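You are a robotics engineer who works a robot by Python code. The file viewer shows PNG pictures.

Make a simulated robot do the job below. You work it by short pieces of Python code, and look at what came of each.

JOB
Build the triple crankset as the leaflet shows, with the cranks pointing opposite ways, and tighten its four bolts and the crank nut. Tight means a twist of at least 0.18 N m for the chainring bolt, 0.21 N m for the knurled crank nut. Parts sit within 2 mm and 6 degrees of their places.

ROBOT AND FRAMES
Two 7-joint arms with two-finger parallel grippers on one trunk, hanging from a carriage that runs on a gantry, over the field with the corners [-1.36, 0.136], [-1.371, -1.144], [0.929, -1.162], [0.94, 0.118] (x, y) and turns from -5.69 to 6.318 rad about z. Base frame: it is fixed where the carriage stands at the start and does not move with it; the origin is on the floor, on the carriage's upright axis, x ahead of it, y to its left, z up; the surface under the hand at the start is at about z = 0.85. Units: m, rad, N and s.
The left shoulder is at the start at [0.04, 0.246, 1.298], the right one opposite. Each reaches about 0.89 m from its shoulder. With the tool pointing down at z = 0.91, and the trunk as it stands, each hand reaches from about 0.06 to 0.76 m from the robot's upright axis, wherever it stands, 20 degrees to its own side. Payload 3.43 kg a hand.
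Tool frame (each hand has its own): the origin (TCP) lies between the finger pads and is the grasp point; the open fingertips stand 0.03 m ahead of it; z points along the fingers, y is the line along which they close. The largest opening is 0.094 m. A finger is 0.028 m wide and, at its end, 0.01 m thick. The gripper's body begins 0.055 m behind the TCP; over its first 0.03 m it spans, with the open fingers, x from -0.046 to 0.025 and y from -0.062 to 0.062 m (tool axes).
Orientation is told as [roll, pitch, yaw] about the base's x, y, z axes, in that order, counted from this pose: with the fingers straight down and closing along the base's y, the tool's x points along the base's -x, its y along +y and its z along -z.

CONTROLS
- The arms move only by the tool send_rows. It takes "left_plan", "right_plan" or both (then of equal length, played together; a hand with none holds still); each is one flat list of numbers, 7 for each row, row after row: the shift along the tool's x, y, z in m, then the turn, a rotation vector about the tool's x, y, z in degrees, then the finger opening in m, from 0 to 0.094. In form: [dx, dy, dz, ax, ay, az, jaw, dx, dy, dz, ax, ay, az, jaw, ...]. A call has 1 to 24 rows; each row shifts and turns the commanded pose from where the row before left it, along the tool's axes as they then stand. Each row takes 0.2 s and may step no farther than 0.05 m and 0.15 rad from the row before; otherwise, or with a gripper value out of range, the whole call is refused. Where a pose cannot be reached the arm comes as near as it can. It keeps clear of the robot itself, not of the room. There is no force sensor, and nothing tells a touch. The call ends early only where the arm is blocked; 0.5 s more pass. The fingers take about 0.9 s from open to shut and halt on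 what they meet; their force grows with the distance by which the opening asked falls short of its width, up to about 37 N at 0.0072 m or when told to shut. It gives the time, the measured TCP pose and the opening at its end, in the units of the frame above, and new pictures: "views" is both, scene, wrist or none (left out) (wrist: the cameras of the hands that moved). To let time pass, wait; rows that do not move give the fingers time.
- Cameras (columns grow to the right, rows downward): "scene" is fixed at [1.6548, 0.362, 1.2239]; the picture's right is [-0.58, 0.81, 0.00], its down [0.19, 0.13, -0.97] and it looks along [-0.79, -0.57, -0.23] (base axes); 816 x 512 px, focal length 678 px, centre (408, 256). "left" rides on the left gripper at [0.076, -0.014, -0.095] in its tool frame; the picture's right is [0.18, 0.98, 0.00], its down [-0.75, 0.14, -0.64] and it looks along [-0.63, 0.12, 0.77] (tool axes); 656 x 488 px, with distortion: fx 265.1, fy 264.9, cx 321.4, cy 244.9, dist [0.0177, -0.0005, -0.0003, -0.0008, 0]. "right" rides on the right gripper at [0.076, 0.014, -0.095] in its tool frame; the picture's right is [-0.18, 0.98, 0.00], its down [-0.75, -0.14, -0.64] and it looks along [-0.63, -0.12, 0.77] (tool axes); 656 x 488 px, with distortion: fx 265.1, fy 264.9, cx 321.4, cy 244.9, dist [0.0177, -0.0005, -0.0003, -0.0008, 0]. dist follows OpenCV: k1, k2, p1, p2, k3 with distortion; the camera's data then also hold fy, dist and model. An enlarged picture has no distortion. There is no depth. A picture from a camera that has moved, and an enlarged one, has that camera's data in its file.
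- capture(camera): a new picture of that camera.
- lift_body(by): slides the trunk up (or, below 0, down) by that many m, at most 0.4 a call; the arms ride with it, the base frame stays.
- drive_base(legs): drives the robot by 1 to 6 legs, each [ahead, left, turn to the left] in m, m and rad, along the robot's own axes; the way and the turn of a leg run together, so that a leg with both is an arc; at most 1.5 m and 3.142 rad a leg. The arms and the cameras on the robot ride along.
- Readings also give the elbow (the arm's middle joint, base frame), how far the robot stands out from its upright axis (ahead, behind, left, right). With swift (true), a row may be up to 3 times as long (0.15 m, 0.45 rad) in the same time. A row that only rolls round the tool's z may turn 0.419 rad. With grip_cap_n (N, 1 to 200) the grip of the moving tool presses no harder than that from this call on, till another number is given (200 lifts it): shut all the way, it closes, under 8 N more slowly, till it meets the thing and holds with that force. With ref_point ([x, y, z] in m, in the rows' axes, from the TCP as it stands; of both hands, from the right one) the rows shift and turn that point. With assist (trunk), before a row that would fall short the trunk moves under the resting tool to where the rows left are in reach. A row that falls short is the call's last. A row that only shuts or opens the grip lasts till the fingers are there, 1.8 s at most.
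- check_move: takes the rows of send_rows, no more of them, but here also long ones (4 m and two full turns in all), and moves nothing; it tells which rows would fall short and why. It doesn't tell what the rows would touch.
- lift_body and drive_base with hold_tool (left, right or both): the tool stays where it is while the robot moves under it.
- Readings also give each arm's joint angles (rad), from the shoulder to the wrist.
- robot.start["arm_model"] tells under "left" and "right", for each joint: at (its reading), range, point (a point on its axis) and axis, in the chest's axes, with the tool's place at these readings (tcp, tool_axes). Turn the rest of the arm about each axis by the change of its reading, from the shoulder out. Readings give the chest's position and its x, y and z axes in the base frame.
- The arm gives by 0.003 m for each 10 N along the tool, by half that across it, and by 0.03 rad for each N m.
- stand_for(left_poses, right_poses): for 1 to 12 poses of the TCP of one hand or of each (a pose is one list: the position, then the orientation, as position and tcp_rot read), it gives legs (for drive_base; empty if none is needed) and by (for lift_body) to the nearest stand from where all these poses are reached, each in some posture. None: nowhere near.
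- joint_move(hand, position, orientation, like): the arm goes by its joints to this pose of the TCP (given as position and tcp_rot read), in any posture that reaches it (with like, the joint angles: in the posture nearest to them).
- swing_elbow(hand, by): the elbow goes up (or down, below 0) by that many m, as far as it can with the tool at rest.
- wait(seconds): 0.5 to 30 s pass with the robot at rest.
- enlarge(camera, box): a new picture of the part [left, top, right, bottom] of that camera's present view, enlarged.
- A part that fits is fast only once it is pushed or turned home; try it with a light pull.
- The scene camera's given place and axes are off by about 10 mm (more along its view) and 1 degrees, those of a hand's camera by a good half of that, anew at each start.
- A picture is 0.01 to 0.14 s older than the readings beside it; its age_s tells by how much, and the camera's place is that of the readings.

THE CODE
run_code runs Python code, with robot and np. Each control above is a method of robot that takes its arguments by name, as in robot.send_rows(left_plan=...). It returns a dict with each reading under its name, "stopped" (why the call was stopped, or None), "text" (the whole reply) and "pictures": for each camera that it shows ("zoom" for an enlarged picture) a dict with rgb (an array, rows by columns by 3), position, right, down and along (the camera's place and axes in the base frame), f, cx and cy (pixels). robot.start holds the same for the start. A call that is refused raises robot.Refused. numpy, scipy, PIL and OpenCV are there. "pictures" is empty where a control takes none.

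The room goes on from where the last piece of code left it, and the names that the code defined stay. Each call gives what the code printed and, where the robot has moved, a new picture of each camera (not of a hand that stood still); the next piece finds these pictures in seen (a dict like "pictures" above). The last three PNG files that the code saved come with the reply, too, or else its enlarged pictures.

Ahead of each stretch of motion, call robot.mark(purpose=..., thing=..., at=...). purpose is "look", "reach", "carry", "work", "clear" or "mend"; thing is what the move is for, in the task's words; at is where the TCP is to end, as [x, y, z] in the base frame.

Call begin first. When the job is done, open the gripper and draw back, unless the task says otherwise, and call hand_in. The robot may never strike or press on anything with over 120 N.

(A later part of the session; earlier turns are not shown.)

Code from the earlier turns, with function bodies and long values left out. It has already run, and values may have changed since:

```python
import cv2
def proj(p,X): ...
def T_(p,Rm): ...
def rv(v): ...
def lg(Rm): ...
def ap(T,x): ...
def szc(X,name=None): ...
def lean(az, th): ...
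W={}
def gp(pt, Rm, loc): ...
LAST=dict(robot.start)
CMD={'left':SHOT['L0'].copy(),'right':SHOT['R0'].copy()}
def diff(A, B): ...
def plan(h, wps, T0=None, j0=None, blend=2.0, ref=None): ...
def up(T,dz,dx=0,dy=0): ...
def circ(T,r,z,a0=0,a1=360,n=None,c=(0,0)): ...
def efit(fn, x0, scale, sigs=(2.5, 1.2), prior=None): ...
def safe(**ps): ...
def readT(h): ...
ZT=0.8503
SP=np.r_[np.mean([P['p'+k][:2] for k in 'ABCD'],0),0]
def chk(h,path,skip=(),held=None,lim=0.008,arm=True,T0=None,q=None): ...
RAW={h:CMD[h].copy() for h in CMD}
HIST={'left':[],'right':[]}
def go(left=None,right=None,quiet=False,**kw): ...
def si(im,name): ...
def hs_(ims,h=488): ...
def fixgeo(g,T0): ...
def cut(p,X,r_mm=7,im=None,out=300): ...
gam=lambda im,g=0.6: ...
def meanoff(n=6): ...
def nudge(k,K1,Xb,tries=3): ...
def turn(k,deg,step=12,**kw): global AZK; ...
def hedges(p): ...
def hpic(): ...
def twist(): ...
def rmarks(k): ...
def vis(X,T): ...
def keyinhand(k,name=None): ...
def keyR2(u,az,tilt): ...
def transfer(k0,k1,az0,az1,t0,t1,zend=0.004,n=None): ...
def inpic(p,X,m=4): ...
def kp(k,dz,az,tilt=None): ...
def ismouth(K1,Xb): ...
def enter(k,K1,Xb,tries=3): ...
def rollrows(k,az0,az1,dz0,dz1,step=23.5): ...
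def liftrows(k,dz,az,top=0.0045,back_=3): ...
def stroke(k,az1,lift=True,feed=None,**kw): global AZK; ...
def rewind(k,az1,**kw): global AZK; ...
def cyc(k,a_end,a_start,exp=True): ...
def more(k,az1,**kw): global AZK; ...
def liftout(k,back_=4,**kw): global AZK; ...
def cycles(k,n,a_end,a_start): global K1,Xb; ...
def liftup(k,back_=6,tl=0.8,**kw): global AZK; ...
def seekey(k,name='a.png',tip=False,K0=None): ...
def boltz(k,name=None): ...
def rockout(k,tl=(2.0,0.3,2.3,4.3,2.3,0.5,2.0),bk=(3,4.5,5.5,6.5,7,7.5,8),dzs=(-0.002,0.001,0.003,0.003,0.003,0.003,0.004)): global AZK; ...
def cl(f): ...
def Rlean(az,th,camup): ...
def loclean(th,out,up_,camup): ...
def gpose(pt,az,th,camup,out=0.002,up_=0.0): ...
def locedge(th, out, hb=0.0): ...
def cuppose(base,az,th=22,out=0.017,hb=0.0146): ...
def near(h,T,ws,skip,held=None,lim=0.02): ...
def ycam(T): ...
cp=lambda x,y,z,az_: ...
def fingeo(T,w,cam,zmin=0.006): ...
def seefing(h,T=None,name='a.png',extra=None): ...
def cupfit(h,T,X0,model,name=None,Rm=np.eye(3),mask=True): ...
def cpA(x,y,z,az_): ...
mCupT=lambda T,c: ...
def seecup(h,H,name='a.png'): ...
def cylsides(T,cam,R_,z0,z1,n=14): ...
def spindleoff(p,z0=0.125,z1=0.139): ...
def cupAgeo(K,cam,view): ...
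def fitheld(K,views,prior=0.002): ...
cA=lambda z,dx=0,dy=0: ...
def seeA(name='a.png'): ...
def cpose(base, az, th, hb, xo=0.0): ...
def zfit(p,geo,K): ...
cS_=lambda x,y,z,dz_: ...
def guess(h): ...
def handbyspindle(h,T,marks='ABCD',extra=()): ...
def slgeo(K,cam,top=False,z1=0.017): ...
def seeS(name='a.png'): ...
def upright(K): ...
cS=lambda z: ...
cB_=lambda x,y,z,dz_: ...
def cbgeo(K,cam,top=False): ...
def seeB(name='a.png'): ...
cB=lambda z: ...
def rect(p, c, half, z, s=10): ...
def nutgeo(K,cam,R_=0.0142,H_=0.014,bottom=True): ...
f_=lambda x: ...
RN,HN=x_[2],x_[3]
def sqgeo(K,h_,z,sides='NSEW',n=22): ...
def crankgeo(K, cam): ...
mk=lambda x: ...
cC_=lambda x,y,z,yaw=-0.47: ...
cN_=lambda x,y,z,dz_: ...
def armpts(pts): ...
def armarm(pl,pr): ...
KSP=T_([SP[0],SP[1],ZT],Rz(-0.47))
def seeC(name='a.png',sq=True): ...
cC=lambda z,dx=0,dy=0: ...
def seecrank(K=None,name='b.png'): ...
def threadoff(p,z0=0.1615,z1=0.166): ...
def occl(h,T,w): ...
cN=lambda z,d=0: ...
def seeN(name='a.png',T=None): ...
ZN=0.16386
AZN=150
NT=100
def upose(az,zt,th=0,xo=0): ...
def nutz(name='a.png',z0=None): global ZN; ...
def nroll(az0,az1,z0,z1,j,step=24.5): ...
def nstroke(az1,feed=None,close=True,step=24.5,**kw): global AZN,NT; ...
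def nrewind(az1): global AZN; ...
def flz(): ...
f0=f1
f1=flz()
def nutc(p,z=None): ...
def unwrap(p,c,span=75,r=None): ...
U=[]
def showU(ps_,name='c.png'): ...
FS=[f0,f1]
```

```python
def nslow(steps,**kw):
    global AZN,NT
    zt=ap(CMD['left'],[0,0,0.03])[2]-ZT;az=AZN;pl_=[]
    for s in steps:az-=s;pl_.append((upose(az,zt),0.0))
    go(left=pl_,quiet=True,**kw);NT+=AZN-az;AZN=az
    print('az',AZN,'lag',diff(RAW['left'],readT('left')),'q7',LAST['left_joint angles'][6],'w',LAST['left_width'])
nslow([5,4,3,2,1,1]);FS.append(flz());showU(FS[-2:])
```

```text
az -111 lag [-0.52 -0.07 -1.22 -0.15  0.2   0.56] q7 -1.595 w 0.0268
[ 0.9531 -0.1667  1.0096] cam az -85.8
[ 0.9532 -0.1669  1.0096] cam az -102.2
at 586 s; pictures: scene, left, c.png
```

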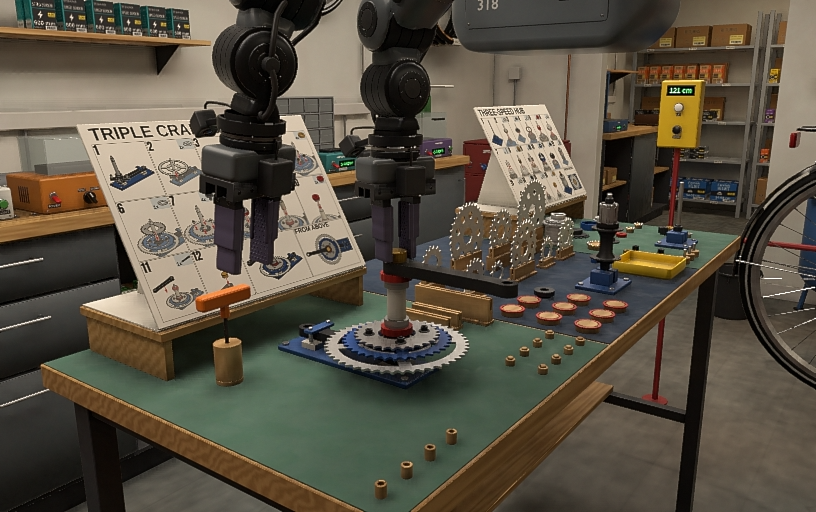

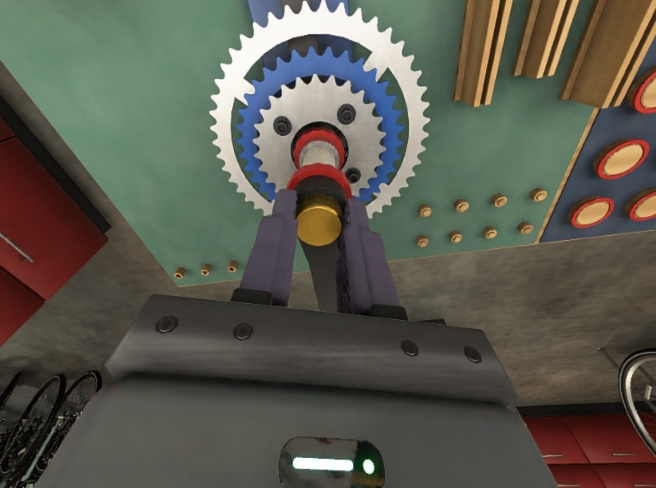

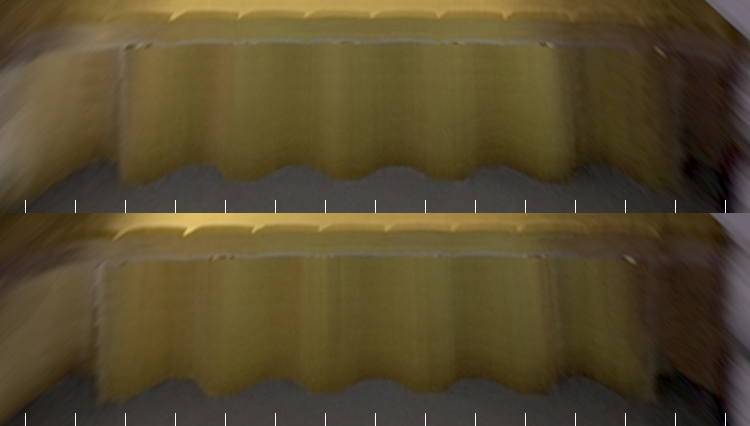

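```python
robot.mark(purpose="clear",thing="knurled crank nut",at=list(CMD['left'][:3,3]))
qb=np.array(LAST['left_joint angles']);Tb=readT('left')
go(left=[(CMD['left'],0.05)],quiet=True)
print('lag',diff(RAW['left'],readT('left')),'spring',diff(Tb,readT('left')),np.degrees(np.array(LAST['left_joint angles'])-qb).round(2),LAST['left_width'])
T1=nutz('b.png');K1=seecrank(name='c.png')
```

```text
lag [-0.72 -0.09 -0.18 -0.13  0.22 -0.06] spring [-0.2  -0.02  1.04  0.01  0.03 -0.62] [ 0.17  0.    0.    0.11  0.11  0.11 -0.52] 0.0497
nut z 158.94 side 0.02 (0.72, 134 pts) | hand true-cmd [-0.32 -0.86  0.77 -0.27  0.1   0.04] (0.79) w 0.0497 q7 -1.60
crank z 143.51 pitch -0.09 yaw -2.65 (0.86)
at 587 s; pictures: scene, left, b.png, c.png
```

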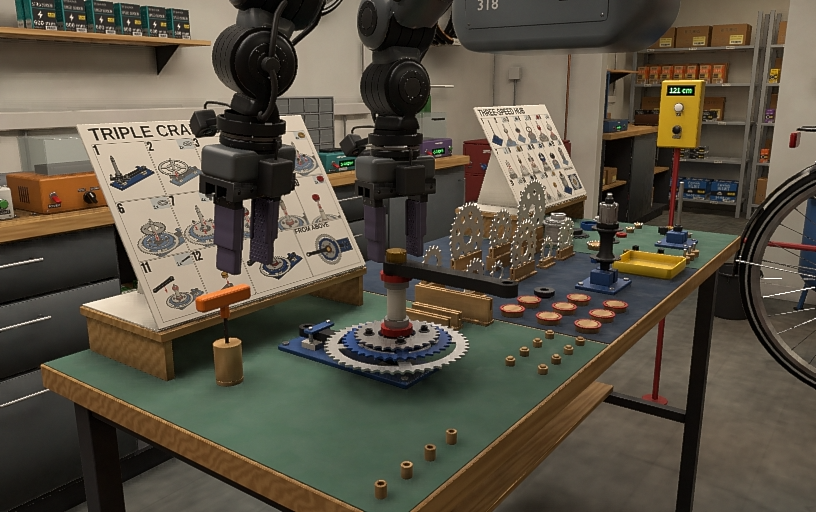

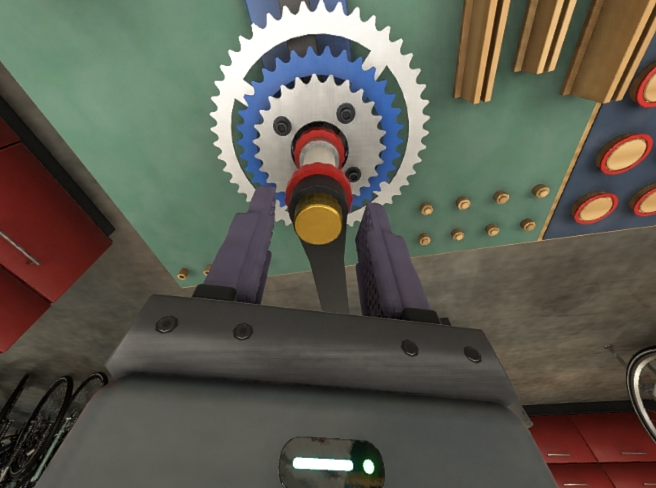

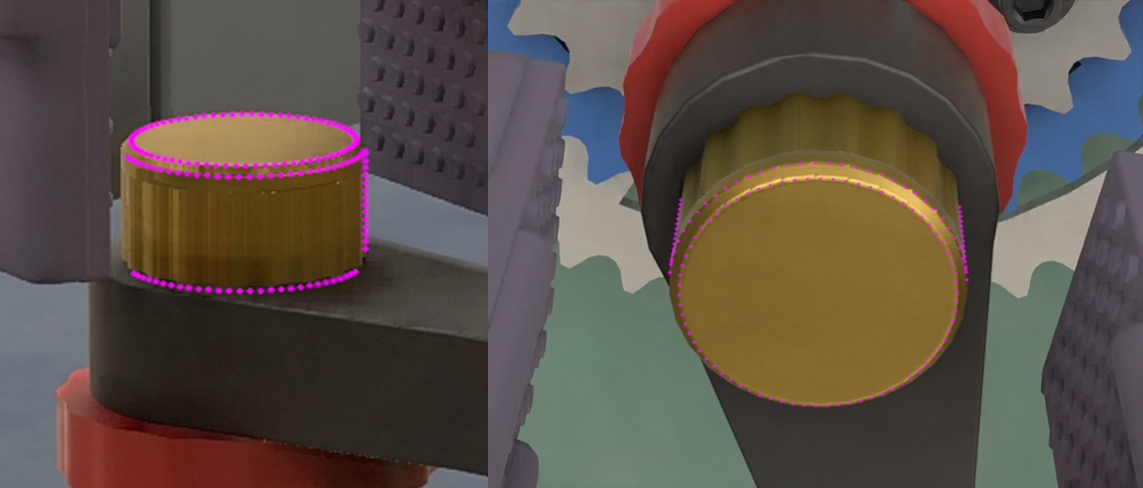

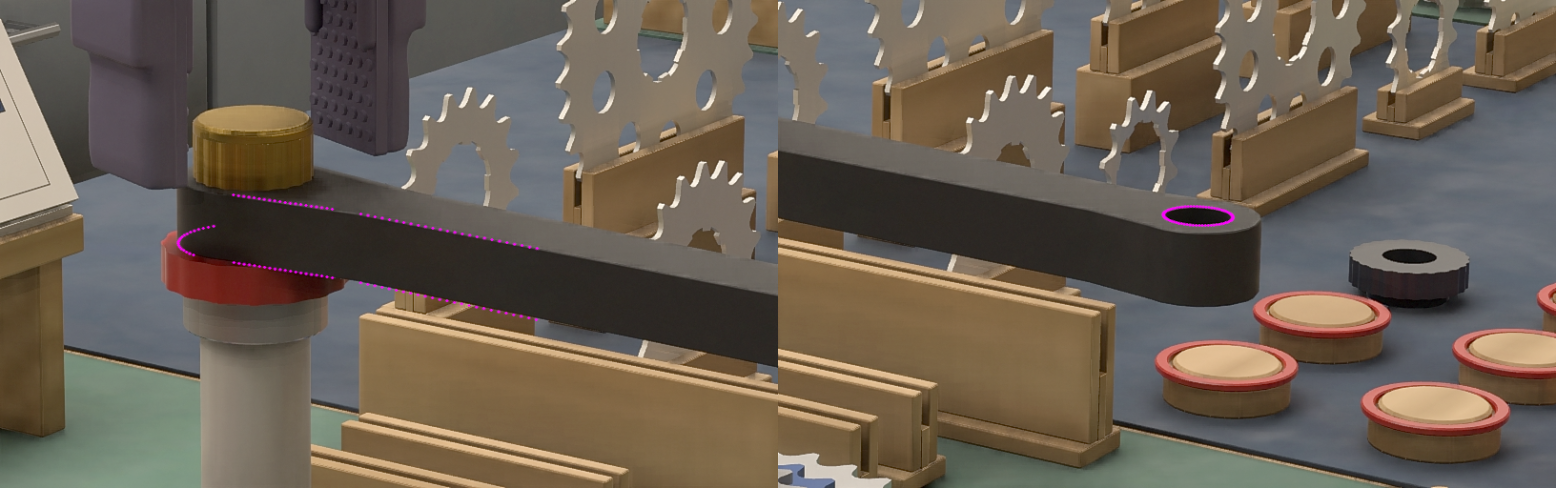

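```python
print(KSP.round(4),np.degrees(lg(KSP[:3,:3])))
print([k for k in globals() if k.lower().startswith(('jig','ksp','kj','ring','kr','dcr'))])
print({k:(v if not isinstance(v,np.ndarray) else v.shape) for k,v in W.items() if 'jig' in k or 'crank' in k} if isinstance(W,dict) else type(W))
pj=szc(ap(KSP,[0,-0.15,0.02]))
si(gam(pj['rgb'],0.7),'a.png')
```

```text
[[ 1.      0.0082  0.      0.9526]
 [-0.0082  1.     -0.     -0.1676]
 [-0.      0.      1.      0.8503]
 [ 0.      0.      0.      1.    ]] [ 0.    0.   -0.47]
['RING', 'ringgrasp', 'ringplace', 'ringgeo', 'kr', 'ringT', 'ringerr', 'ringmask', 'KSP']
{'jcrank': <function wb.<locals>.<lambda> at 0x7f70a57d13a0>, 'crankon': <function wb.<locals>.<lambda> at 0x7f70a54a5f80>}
at 587 s; pictures: a.png
```

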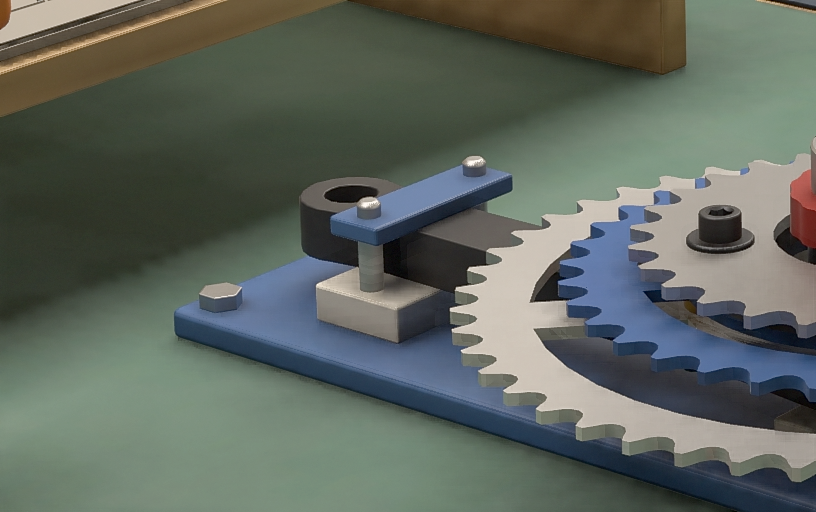

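```python
print(list(W.keys()))
# jig crank direction from its pedal hole
best=None
for z in (0.024,0.026,0.028,0.030,0.032):
    g=circ(KSP,0.0071,z,c=(0,-0.17));m_=fixgeo(g,KSP)
    x,s=efit(lambda x:[(pj,m_(KSP@T_([0,0,x[0]],rv([0,0,x[1]]))))],[0,0],[3e-4,0.003],sigs=(8,4,1.5))
    print(z,round((z+x[0])*1000,2),np.degrees(x[1]).round(2),round(s,2))
```

```text
['table', 'rack_big', 'rackb_big', 'rack_small', 'rackb_small', 'rack_blue', 'rackb_blue', 'plate', 'jcrank', 'clamp', 'spider', 'hub', 'spindle', 'thread', 'postA', 'postB', 'postC', 'postD', 'pega1', 'nuba1', 'pega2', 'nuba2', 'pega3', 'nuba3', 'pega4', 'nuba4', 'pegb1', 'nubb1', 'pegb2', 'nubb2', 'pegb3', 'nubb3', 'pegb4', 'nubb4', 'tube0', 'tube1', 'tube2', 'tube3', 'keyholder', 'red0', 'red1', 'red2', 'red3', 'red4', 'red5', 'shelf', 'legL', 'legR', 'leaflet', 'cogs', 'hub2', 'bigon', 'blueon', 'smallon', 'boltC', 'boltB', 'boltA', 'boltD', 'headA', 'headB', 'headC', 'headD', 'keyshank', 'keyhandle', 'cupAon', 'cupAfl', 'sleeveon', 'cupBon', 'cupBfl', 'crankon', 'nuton']
0.024 25.04 -1.08 0.61
0.026 25.04 -1.08 0.61
0.028 18.68 -2.69 0.55
0.03 31.9 -0.03 0.97
0.032 31.9 -0.03 0.97
at 587 s; pictures: none, as the robot has not moved
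```

```python
c_=ap(KSP,[0,0.12,0])
def cpose(z,y=0.12):
    c=ap(KSP,[0,y,0]);return gp(np.r_[c[:2],ZT+z],lean(-90.47,0),[0,0,0.03])
TG=cpose(0.148)
T0=CMD['left']
w1=up(T0,0.02);w2=cpose(0.185,0.10)
pl=plan('left',[(w1,0.02,0.05),(w2,0.042,0.05),(cpose(0.168),0.03,0.05),(TG,0.02,0.05)],blend=1.5)
print(chk('left',pl),safe(left=pl))
for T,j in pl:print((ap(T,[0,0,0.03])-KSP[:3,3]).round(4),j)
print(TG[:3,:3].round(3))
```

```text
left 8 rows; near: [(4.0, 0, 'fing', 'crankon'), (6.7, 2, 'fing', 'nuton')] | arm gap 0.158 thread, ik err 0.0000, margin 0.23 [ 1.71  0.15 -2.25  2.01 -0.91 -0.13 -1.38]
(4.0, np.float64(0.1576067890212239), np.float64(3.427202143540638e-08)) True
[ 0.     -0.      0.1676] 0.05
[0.0001 0.0067 0.1788] 0.05
[0.0003 0.0332 0.1832] 0.05
[0.0006 0.0673 0.1841] 0.05
[0.0008 0.0981 0.1809] 0.05
[0.001  0.1161 0.1677] 0.05
[0.001  0.12   0.1533] 0.05
[0.001 0.12  0.148] 0.05
[[-0.008 -1.     0.   ]
 [-1.     0.008  0.   ]
 [ 0.     0.    -1.   ]]
at 587 s; pictures: scene
```

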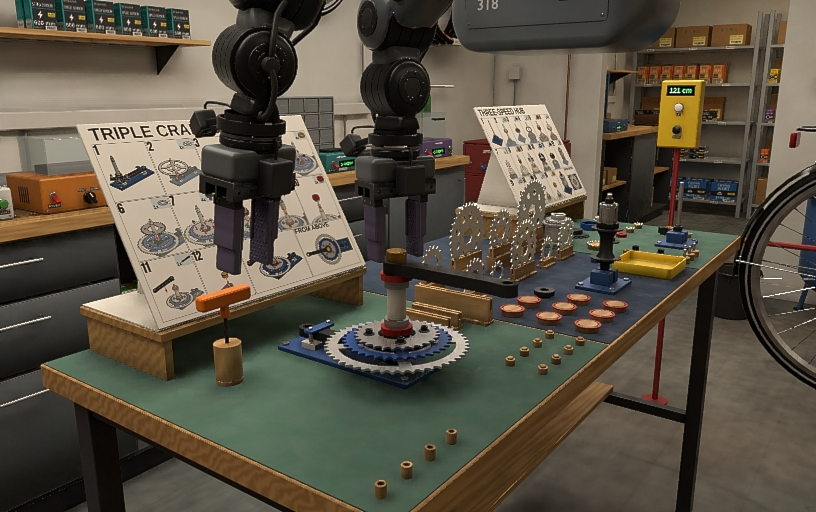

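```python
NZ0=szc(np.r_[SP[:2],ZT+0.166])
robot.mark(purpose="reach",thing="upper crank",at=list(TG[:3,3]))
go(left=pl)
K1=seecrank(name='c.png')
```

```text
left pos [ 0.9532 -0.0469  1.0296] read-cmd [-0.06  1.01  0.65 -0.27  0.02 -0.2 ] w 0.0497 q [ 1.7   0.17 -2.24  2.02 -0.92 -0.14 -1.4 ] elb [0.997 0.176 1.469]
crank z 143.30 pitch -0.00 yaw -2.61 (0.88)
at 589 s; pictures: scene, left, c.png
```

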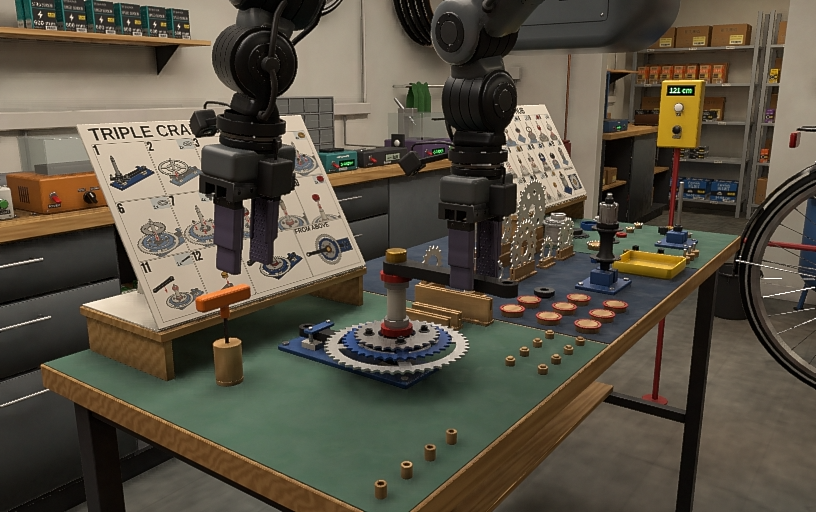

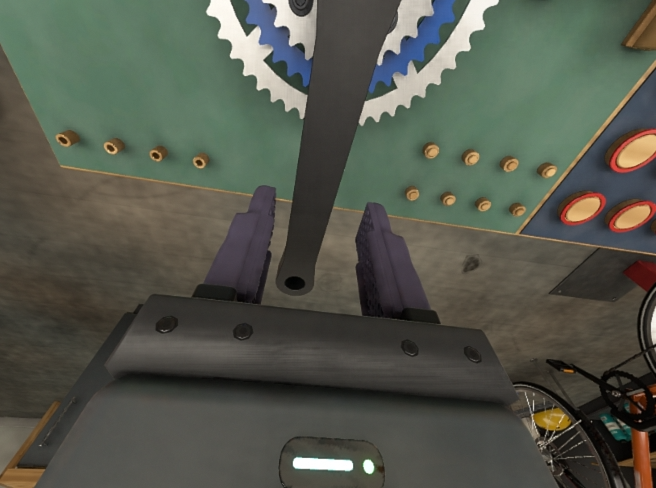

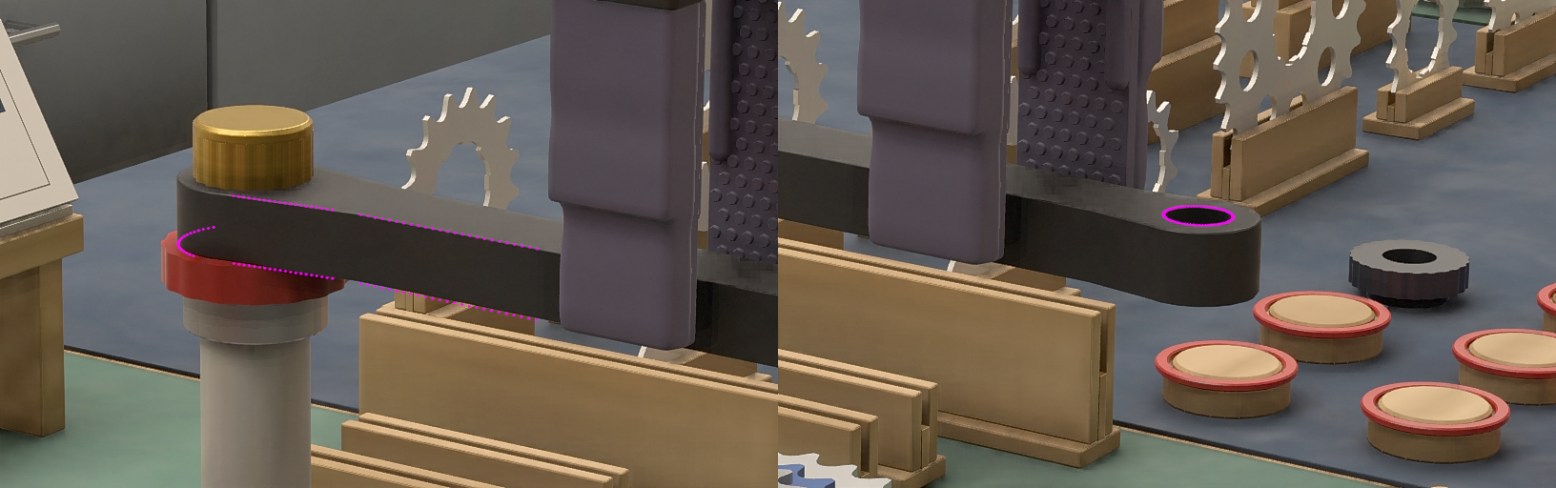

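```python
robot.mark(purpose="work",thing="upper crank",at=list(TG[:3,3]))
go(left=[(TG,0.034),(TG,0.030),(TG,0.026),(TG,0.022),(TG,0.0)],grip_cap_n=12)
K1=seecrank(name='c.png');NZ1=szc(np.r_[SP[:2],ZT+0.166])
si(hs_([gam(cut(p,np.r_[SP[:2],ZT+0.163],25,out=600)[0],0.6) for p in (NZ0,NZ1)]),'a.png')
```

```text
left pos [ 0.9525 -0.0469  1.0287] read-cmd [ 0.26  1.07  0.11 -0.28  0.08  0.35] w 0.0216 q [ 1.7   0.17 -2.24  2.01 -0.92 -0.14 -1.39] elb [0.997 0.176 1.469]
crank z 143.27 pitch -0.05 yaw -0.34 (0.89)
at 592 s; pictures: scene, left, c.png, a.png
```

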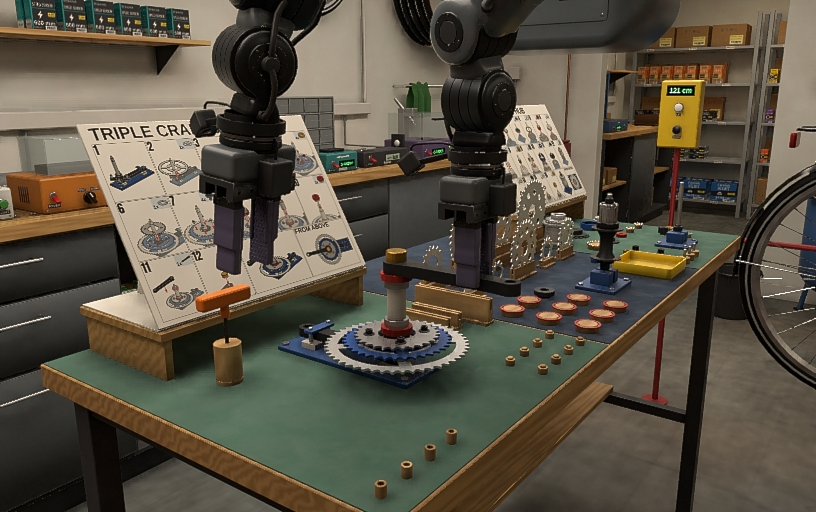

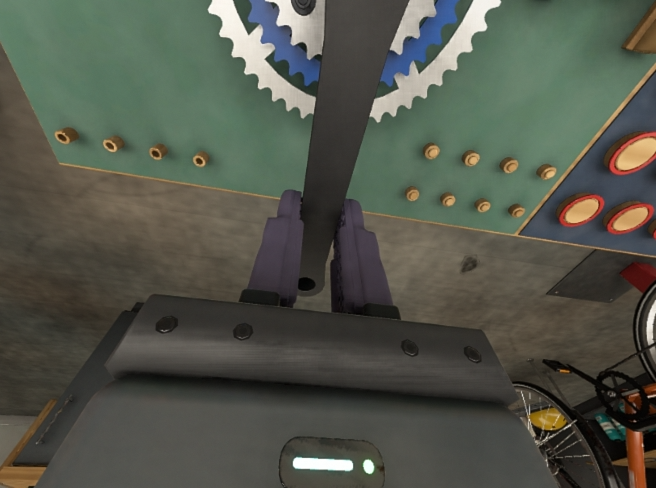

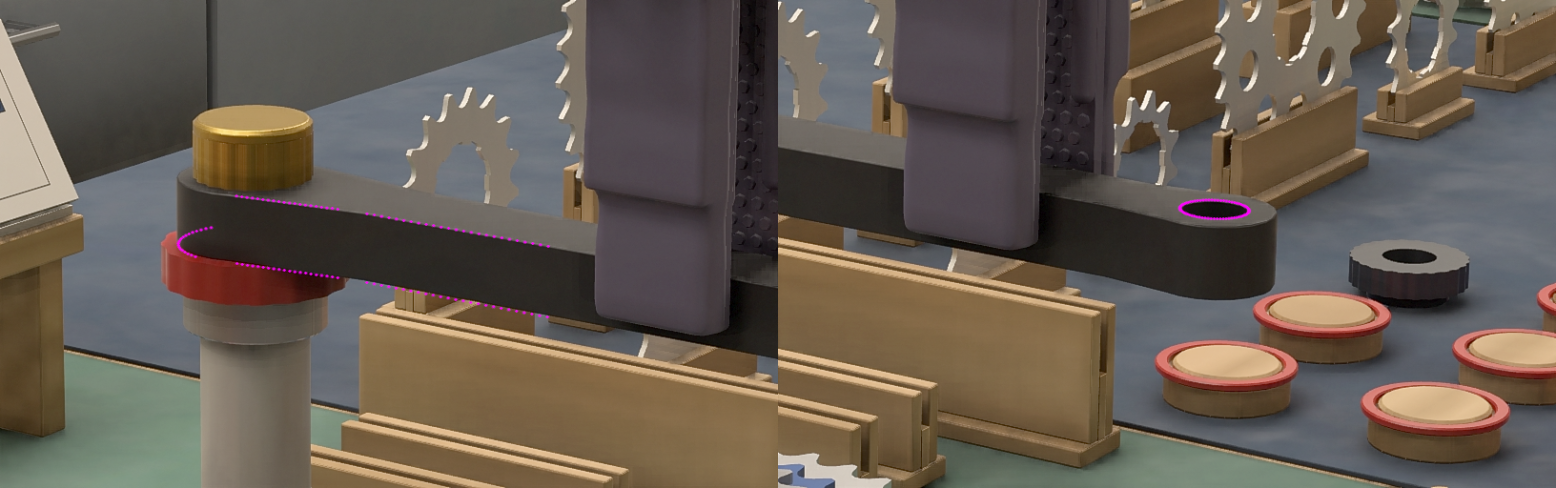

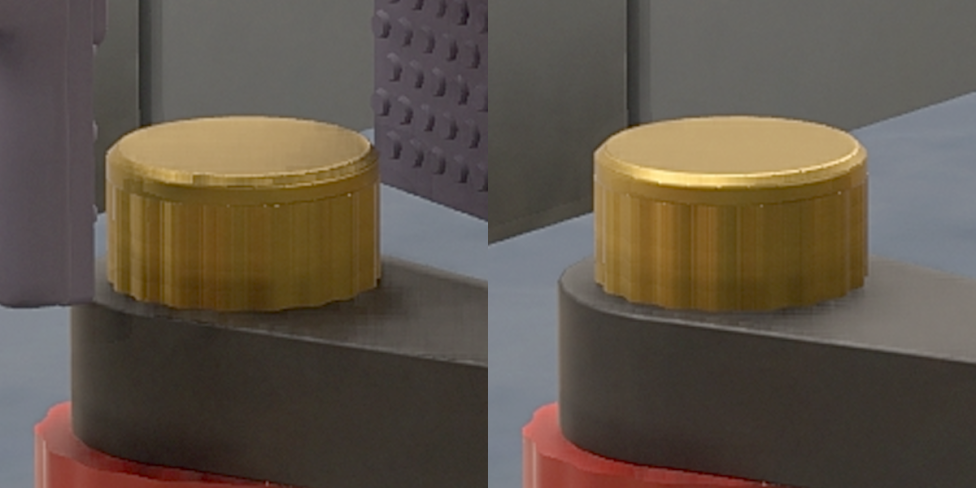

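```python
TE=up(TG,0.12,-0.03,0.06)
pl=[(TG,0.055)]+plan('left',[(up(TG,0.04),0.03,0.06),(TE,0.042,0.06)],j0=0.055)
print(chk('left',pl,skip=('crankon',)))
if safe(left=pl):
    robot.mark(purpose="clear",thing="upper crank",at=list(TE[:3,3]))
    go(left=pl)
    K1=seecrank(name='c.png')
    K=T_([SP[0],SP[1],ZT+ZN],np.eye(3));ps=szc(K[:3,3]);x_,s_,im=zfit(ps,nutgeo(K,ps['position'],RN,HN),K);print('nut z',(ZN+x_[1])*1000,s_)
    r=robot.enlarge(camera='scene',box=[255,225,545,407]);si(gam(r['pictures']['zoom']['rgb'],0.8),'a.png')
    r=robot.enlarge(camera='scene',box=[75,112,370,330]);si(r['pictures']['zoom']['rgb'],'b.png')
```

```text
left 7 rows; near: [] | arm gap 0.169 thread, ik err 0.0000, margin 0.13 [ 1.99  0.41 -2.13  2.38 -1.04  0.01 -1.28]
(99, np.float64(0.16939806898022208), np.float64(4.780144618853688e-08))
left pos [0.9222 0.0121 1.1504] read-cmd [-1.3   0.17  1.9  -0.29 -0.05  0.14] w 0.0596 q [ 2.    0.42 -2.12  2.38 -1.04  0.02 -1.28] elb [0.959 0.261 1.561]
crank z 143.32 pitch -0.02 yaw -0.26 (0.89)
nut z 159.1317026867802 0.7568708276997488
at 594 s; pictures: scene, left, c.png, a.png, b.png
```

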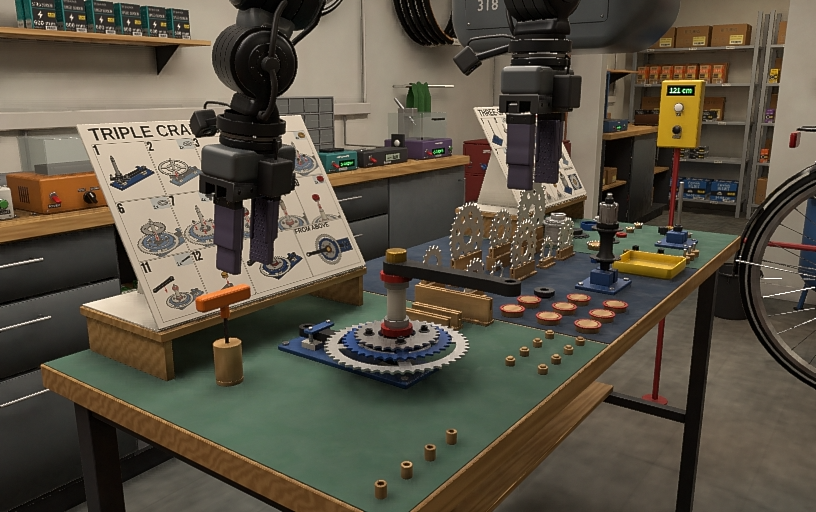

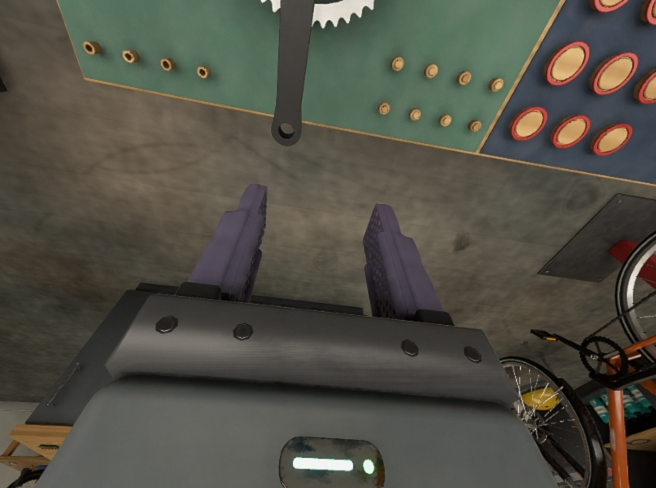

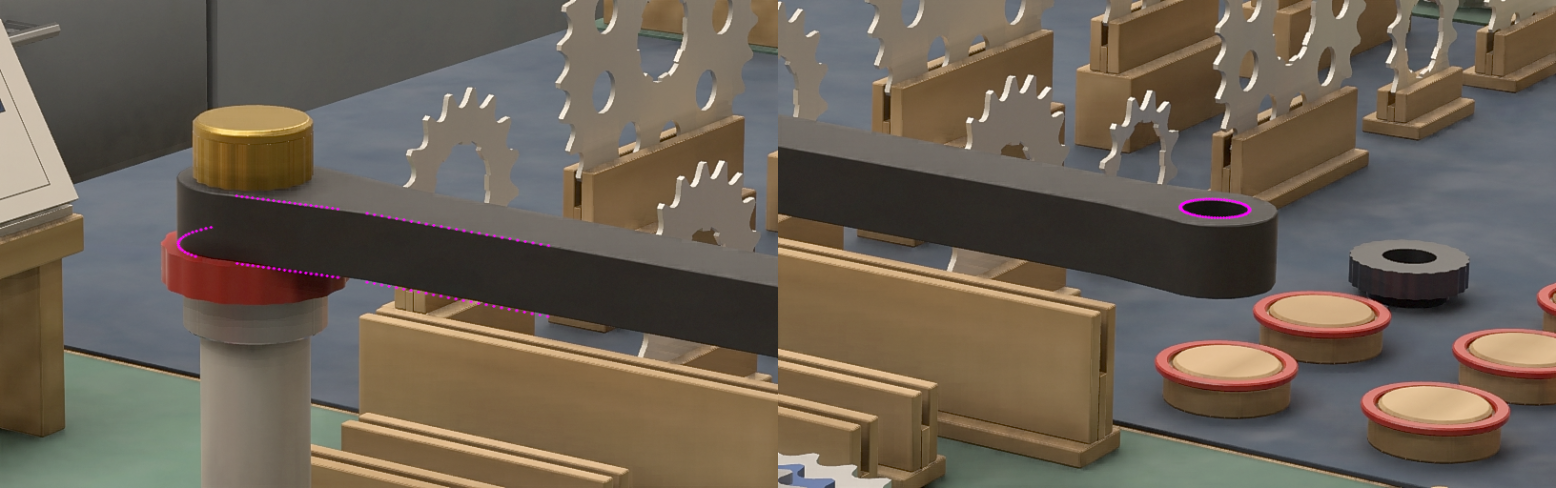

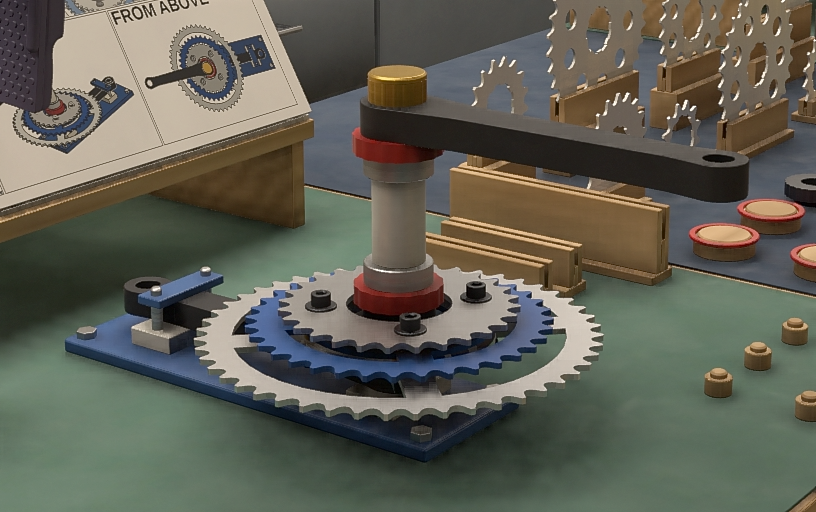

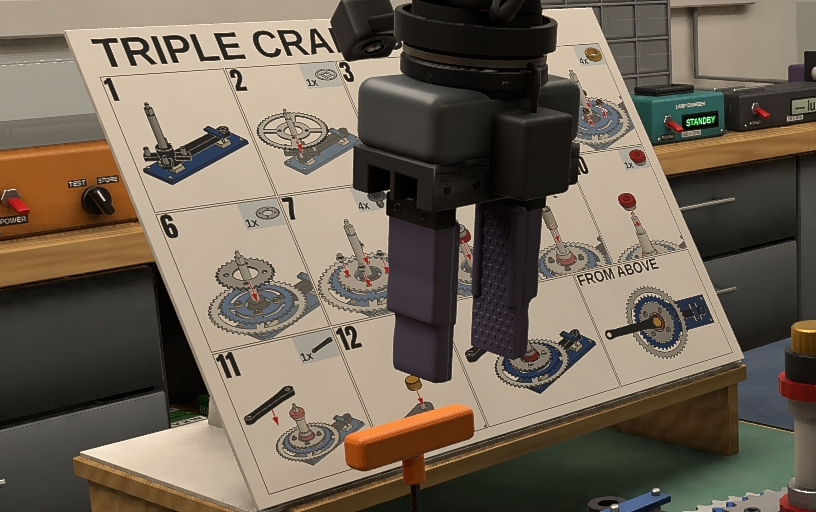

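```python
pn=np.r_[SP[:2],ZT+0.163];pb=np.r_[SP[:2],ZT+0.06]
A0=szc(pn);B0=szc(pb)
robot.wait(seconds=4)
A1=szc(pn);B1=szc(pb)
K1=seecrank(name='c.png')
K=T_([SP[0],SP[1],ZT+ZN],np.eye(3));ps=szc(K[:3,3]);x_,s_,im=zfit(ps,nutgeo(K,ps['position'],RN,HN),K);print('nut z',(ZN+x_[1])*1000,s_)
si(hs_([gam(cut(p,pn,25,out=500)[0],0.6) for p in (NZ1,A0,A1)]),'a.png')
si(hs_([gam(p['rgb'],0.7) for p in (B0,B1)]),'b.png')
```

```text
crank z 143.32 pitch -0.02 yaw -0.27 (0.89)
nut z 159.13306603776667 0.7569845329307582
at 598 s; pictures: scene, c.png, a.png, b.png
```

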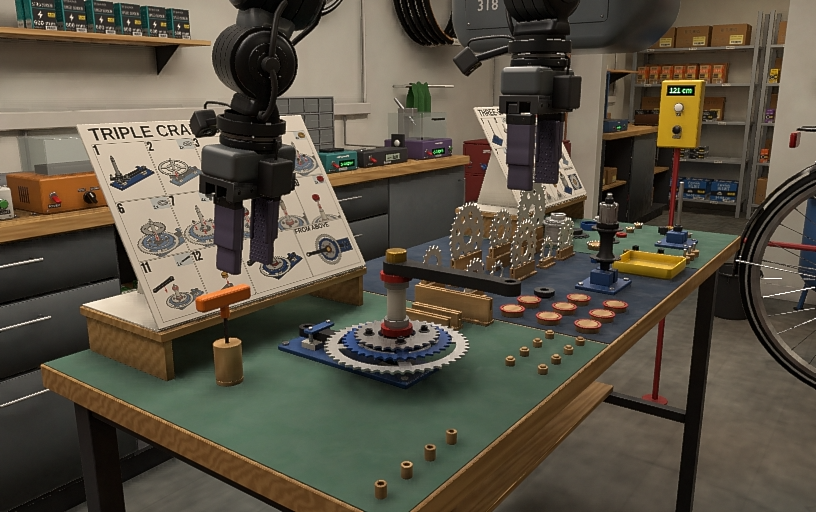

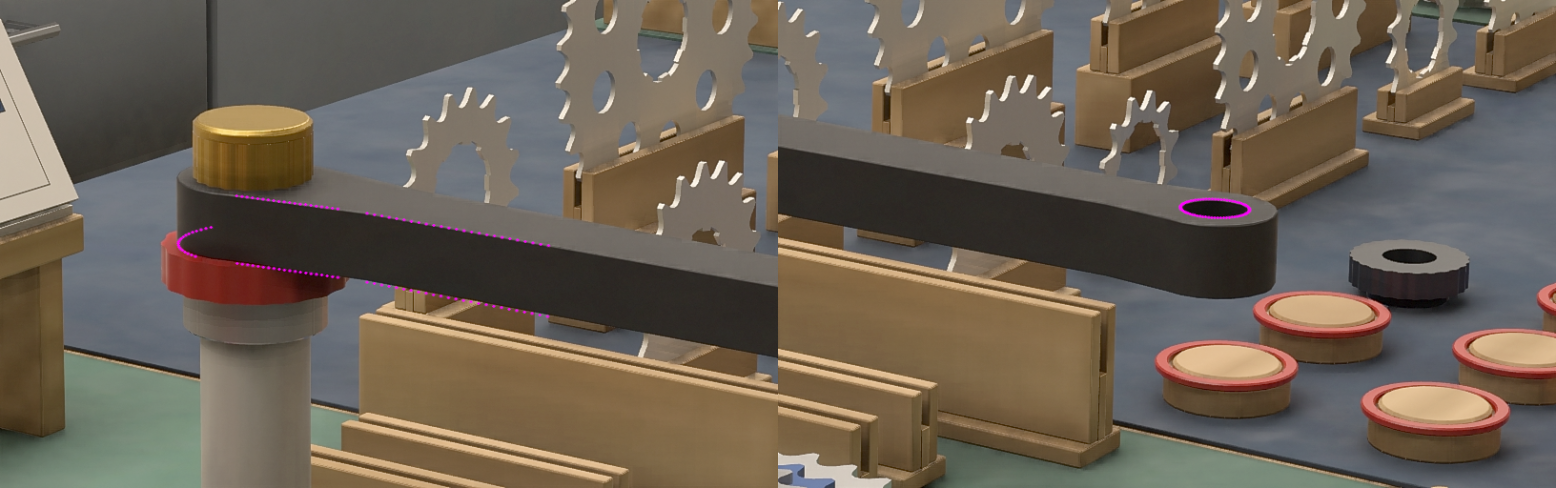

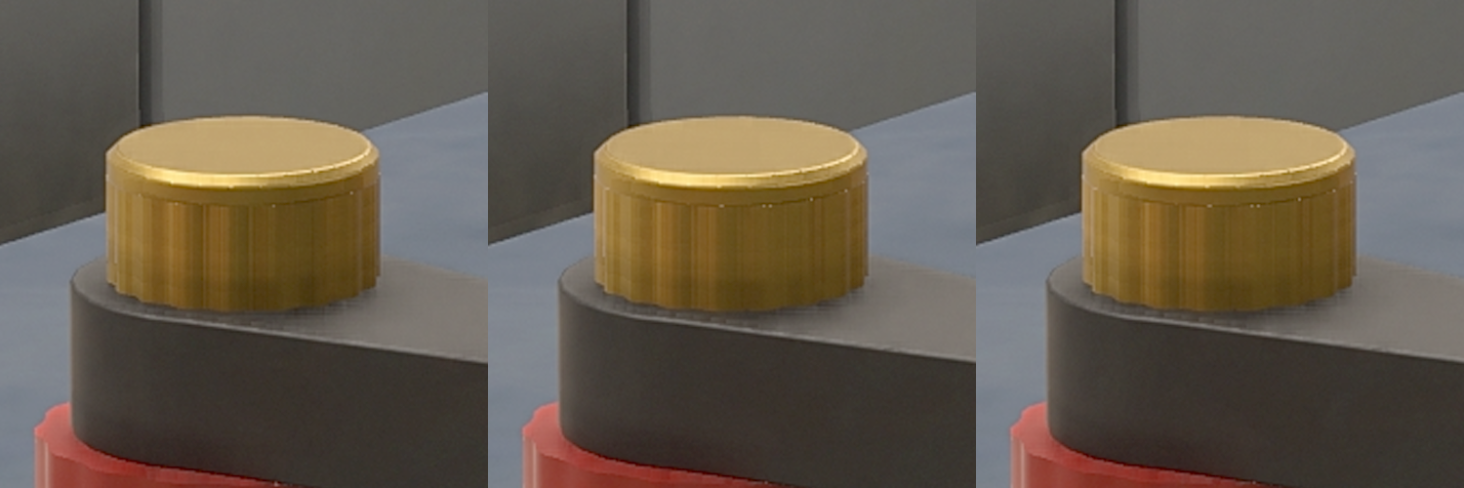

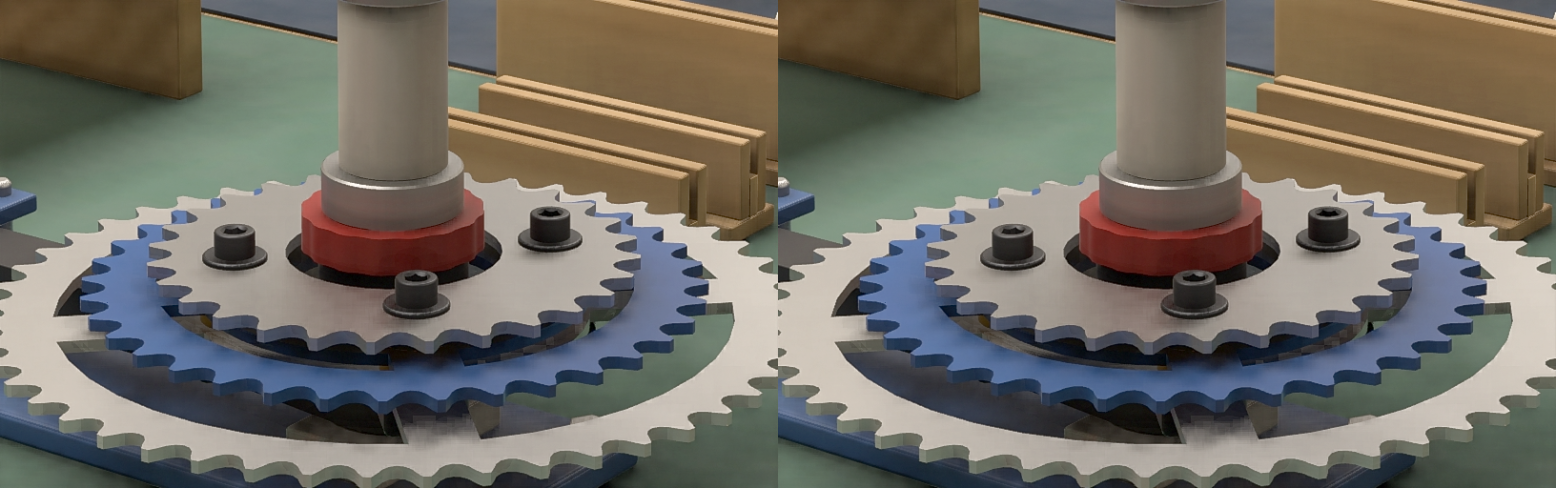

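Request:
hand_in()

```text
Handed in.
```

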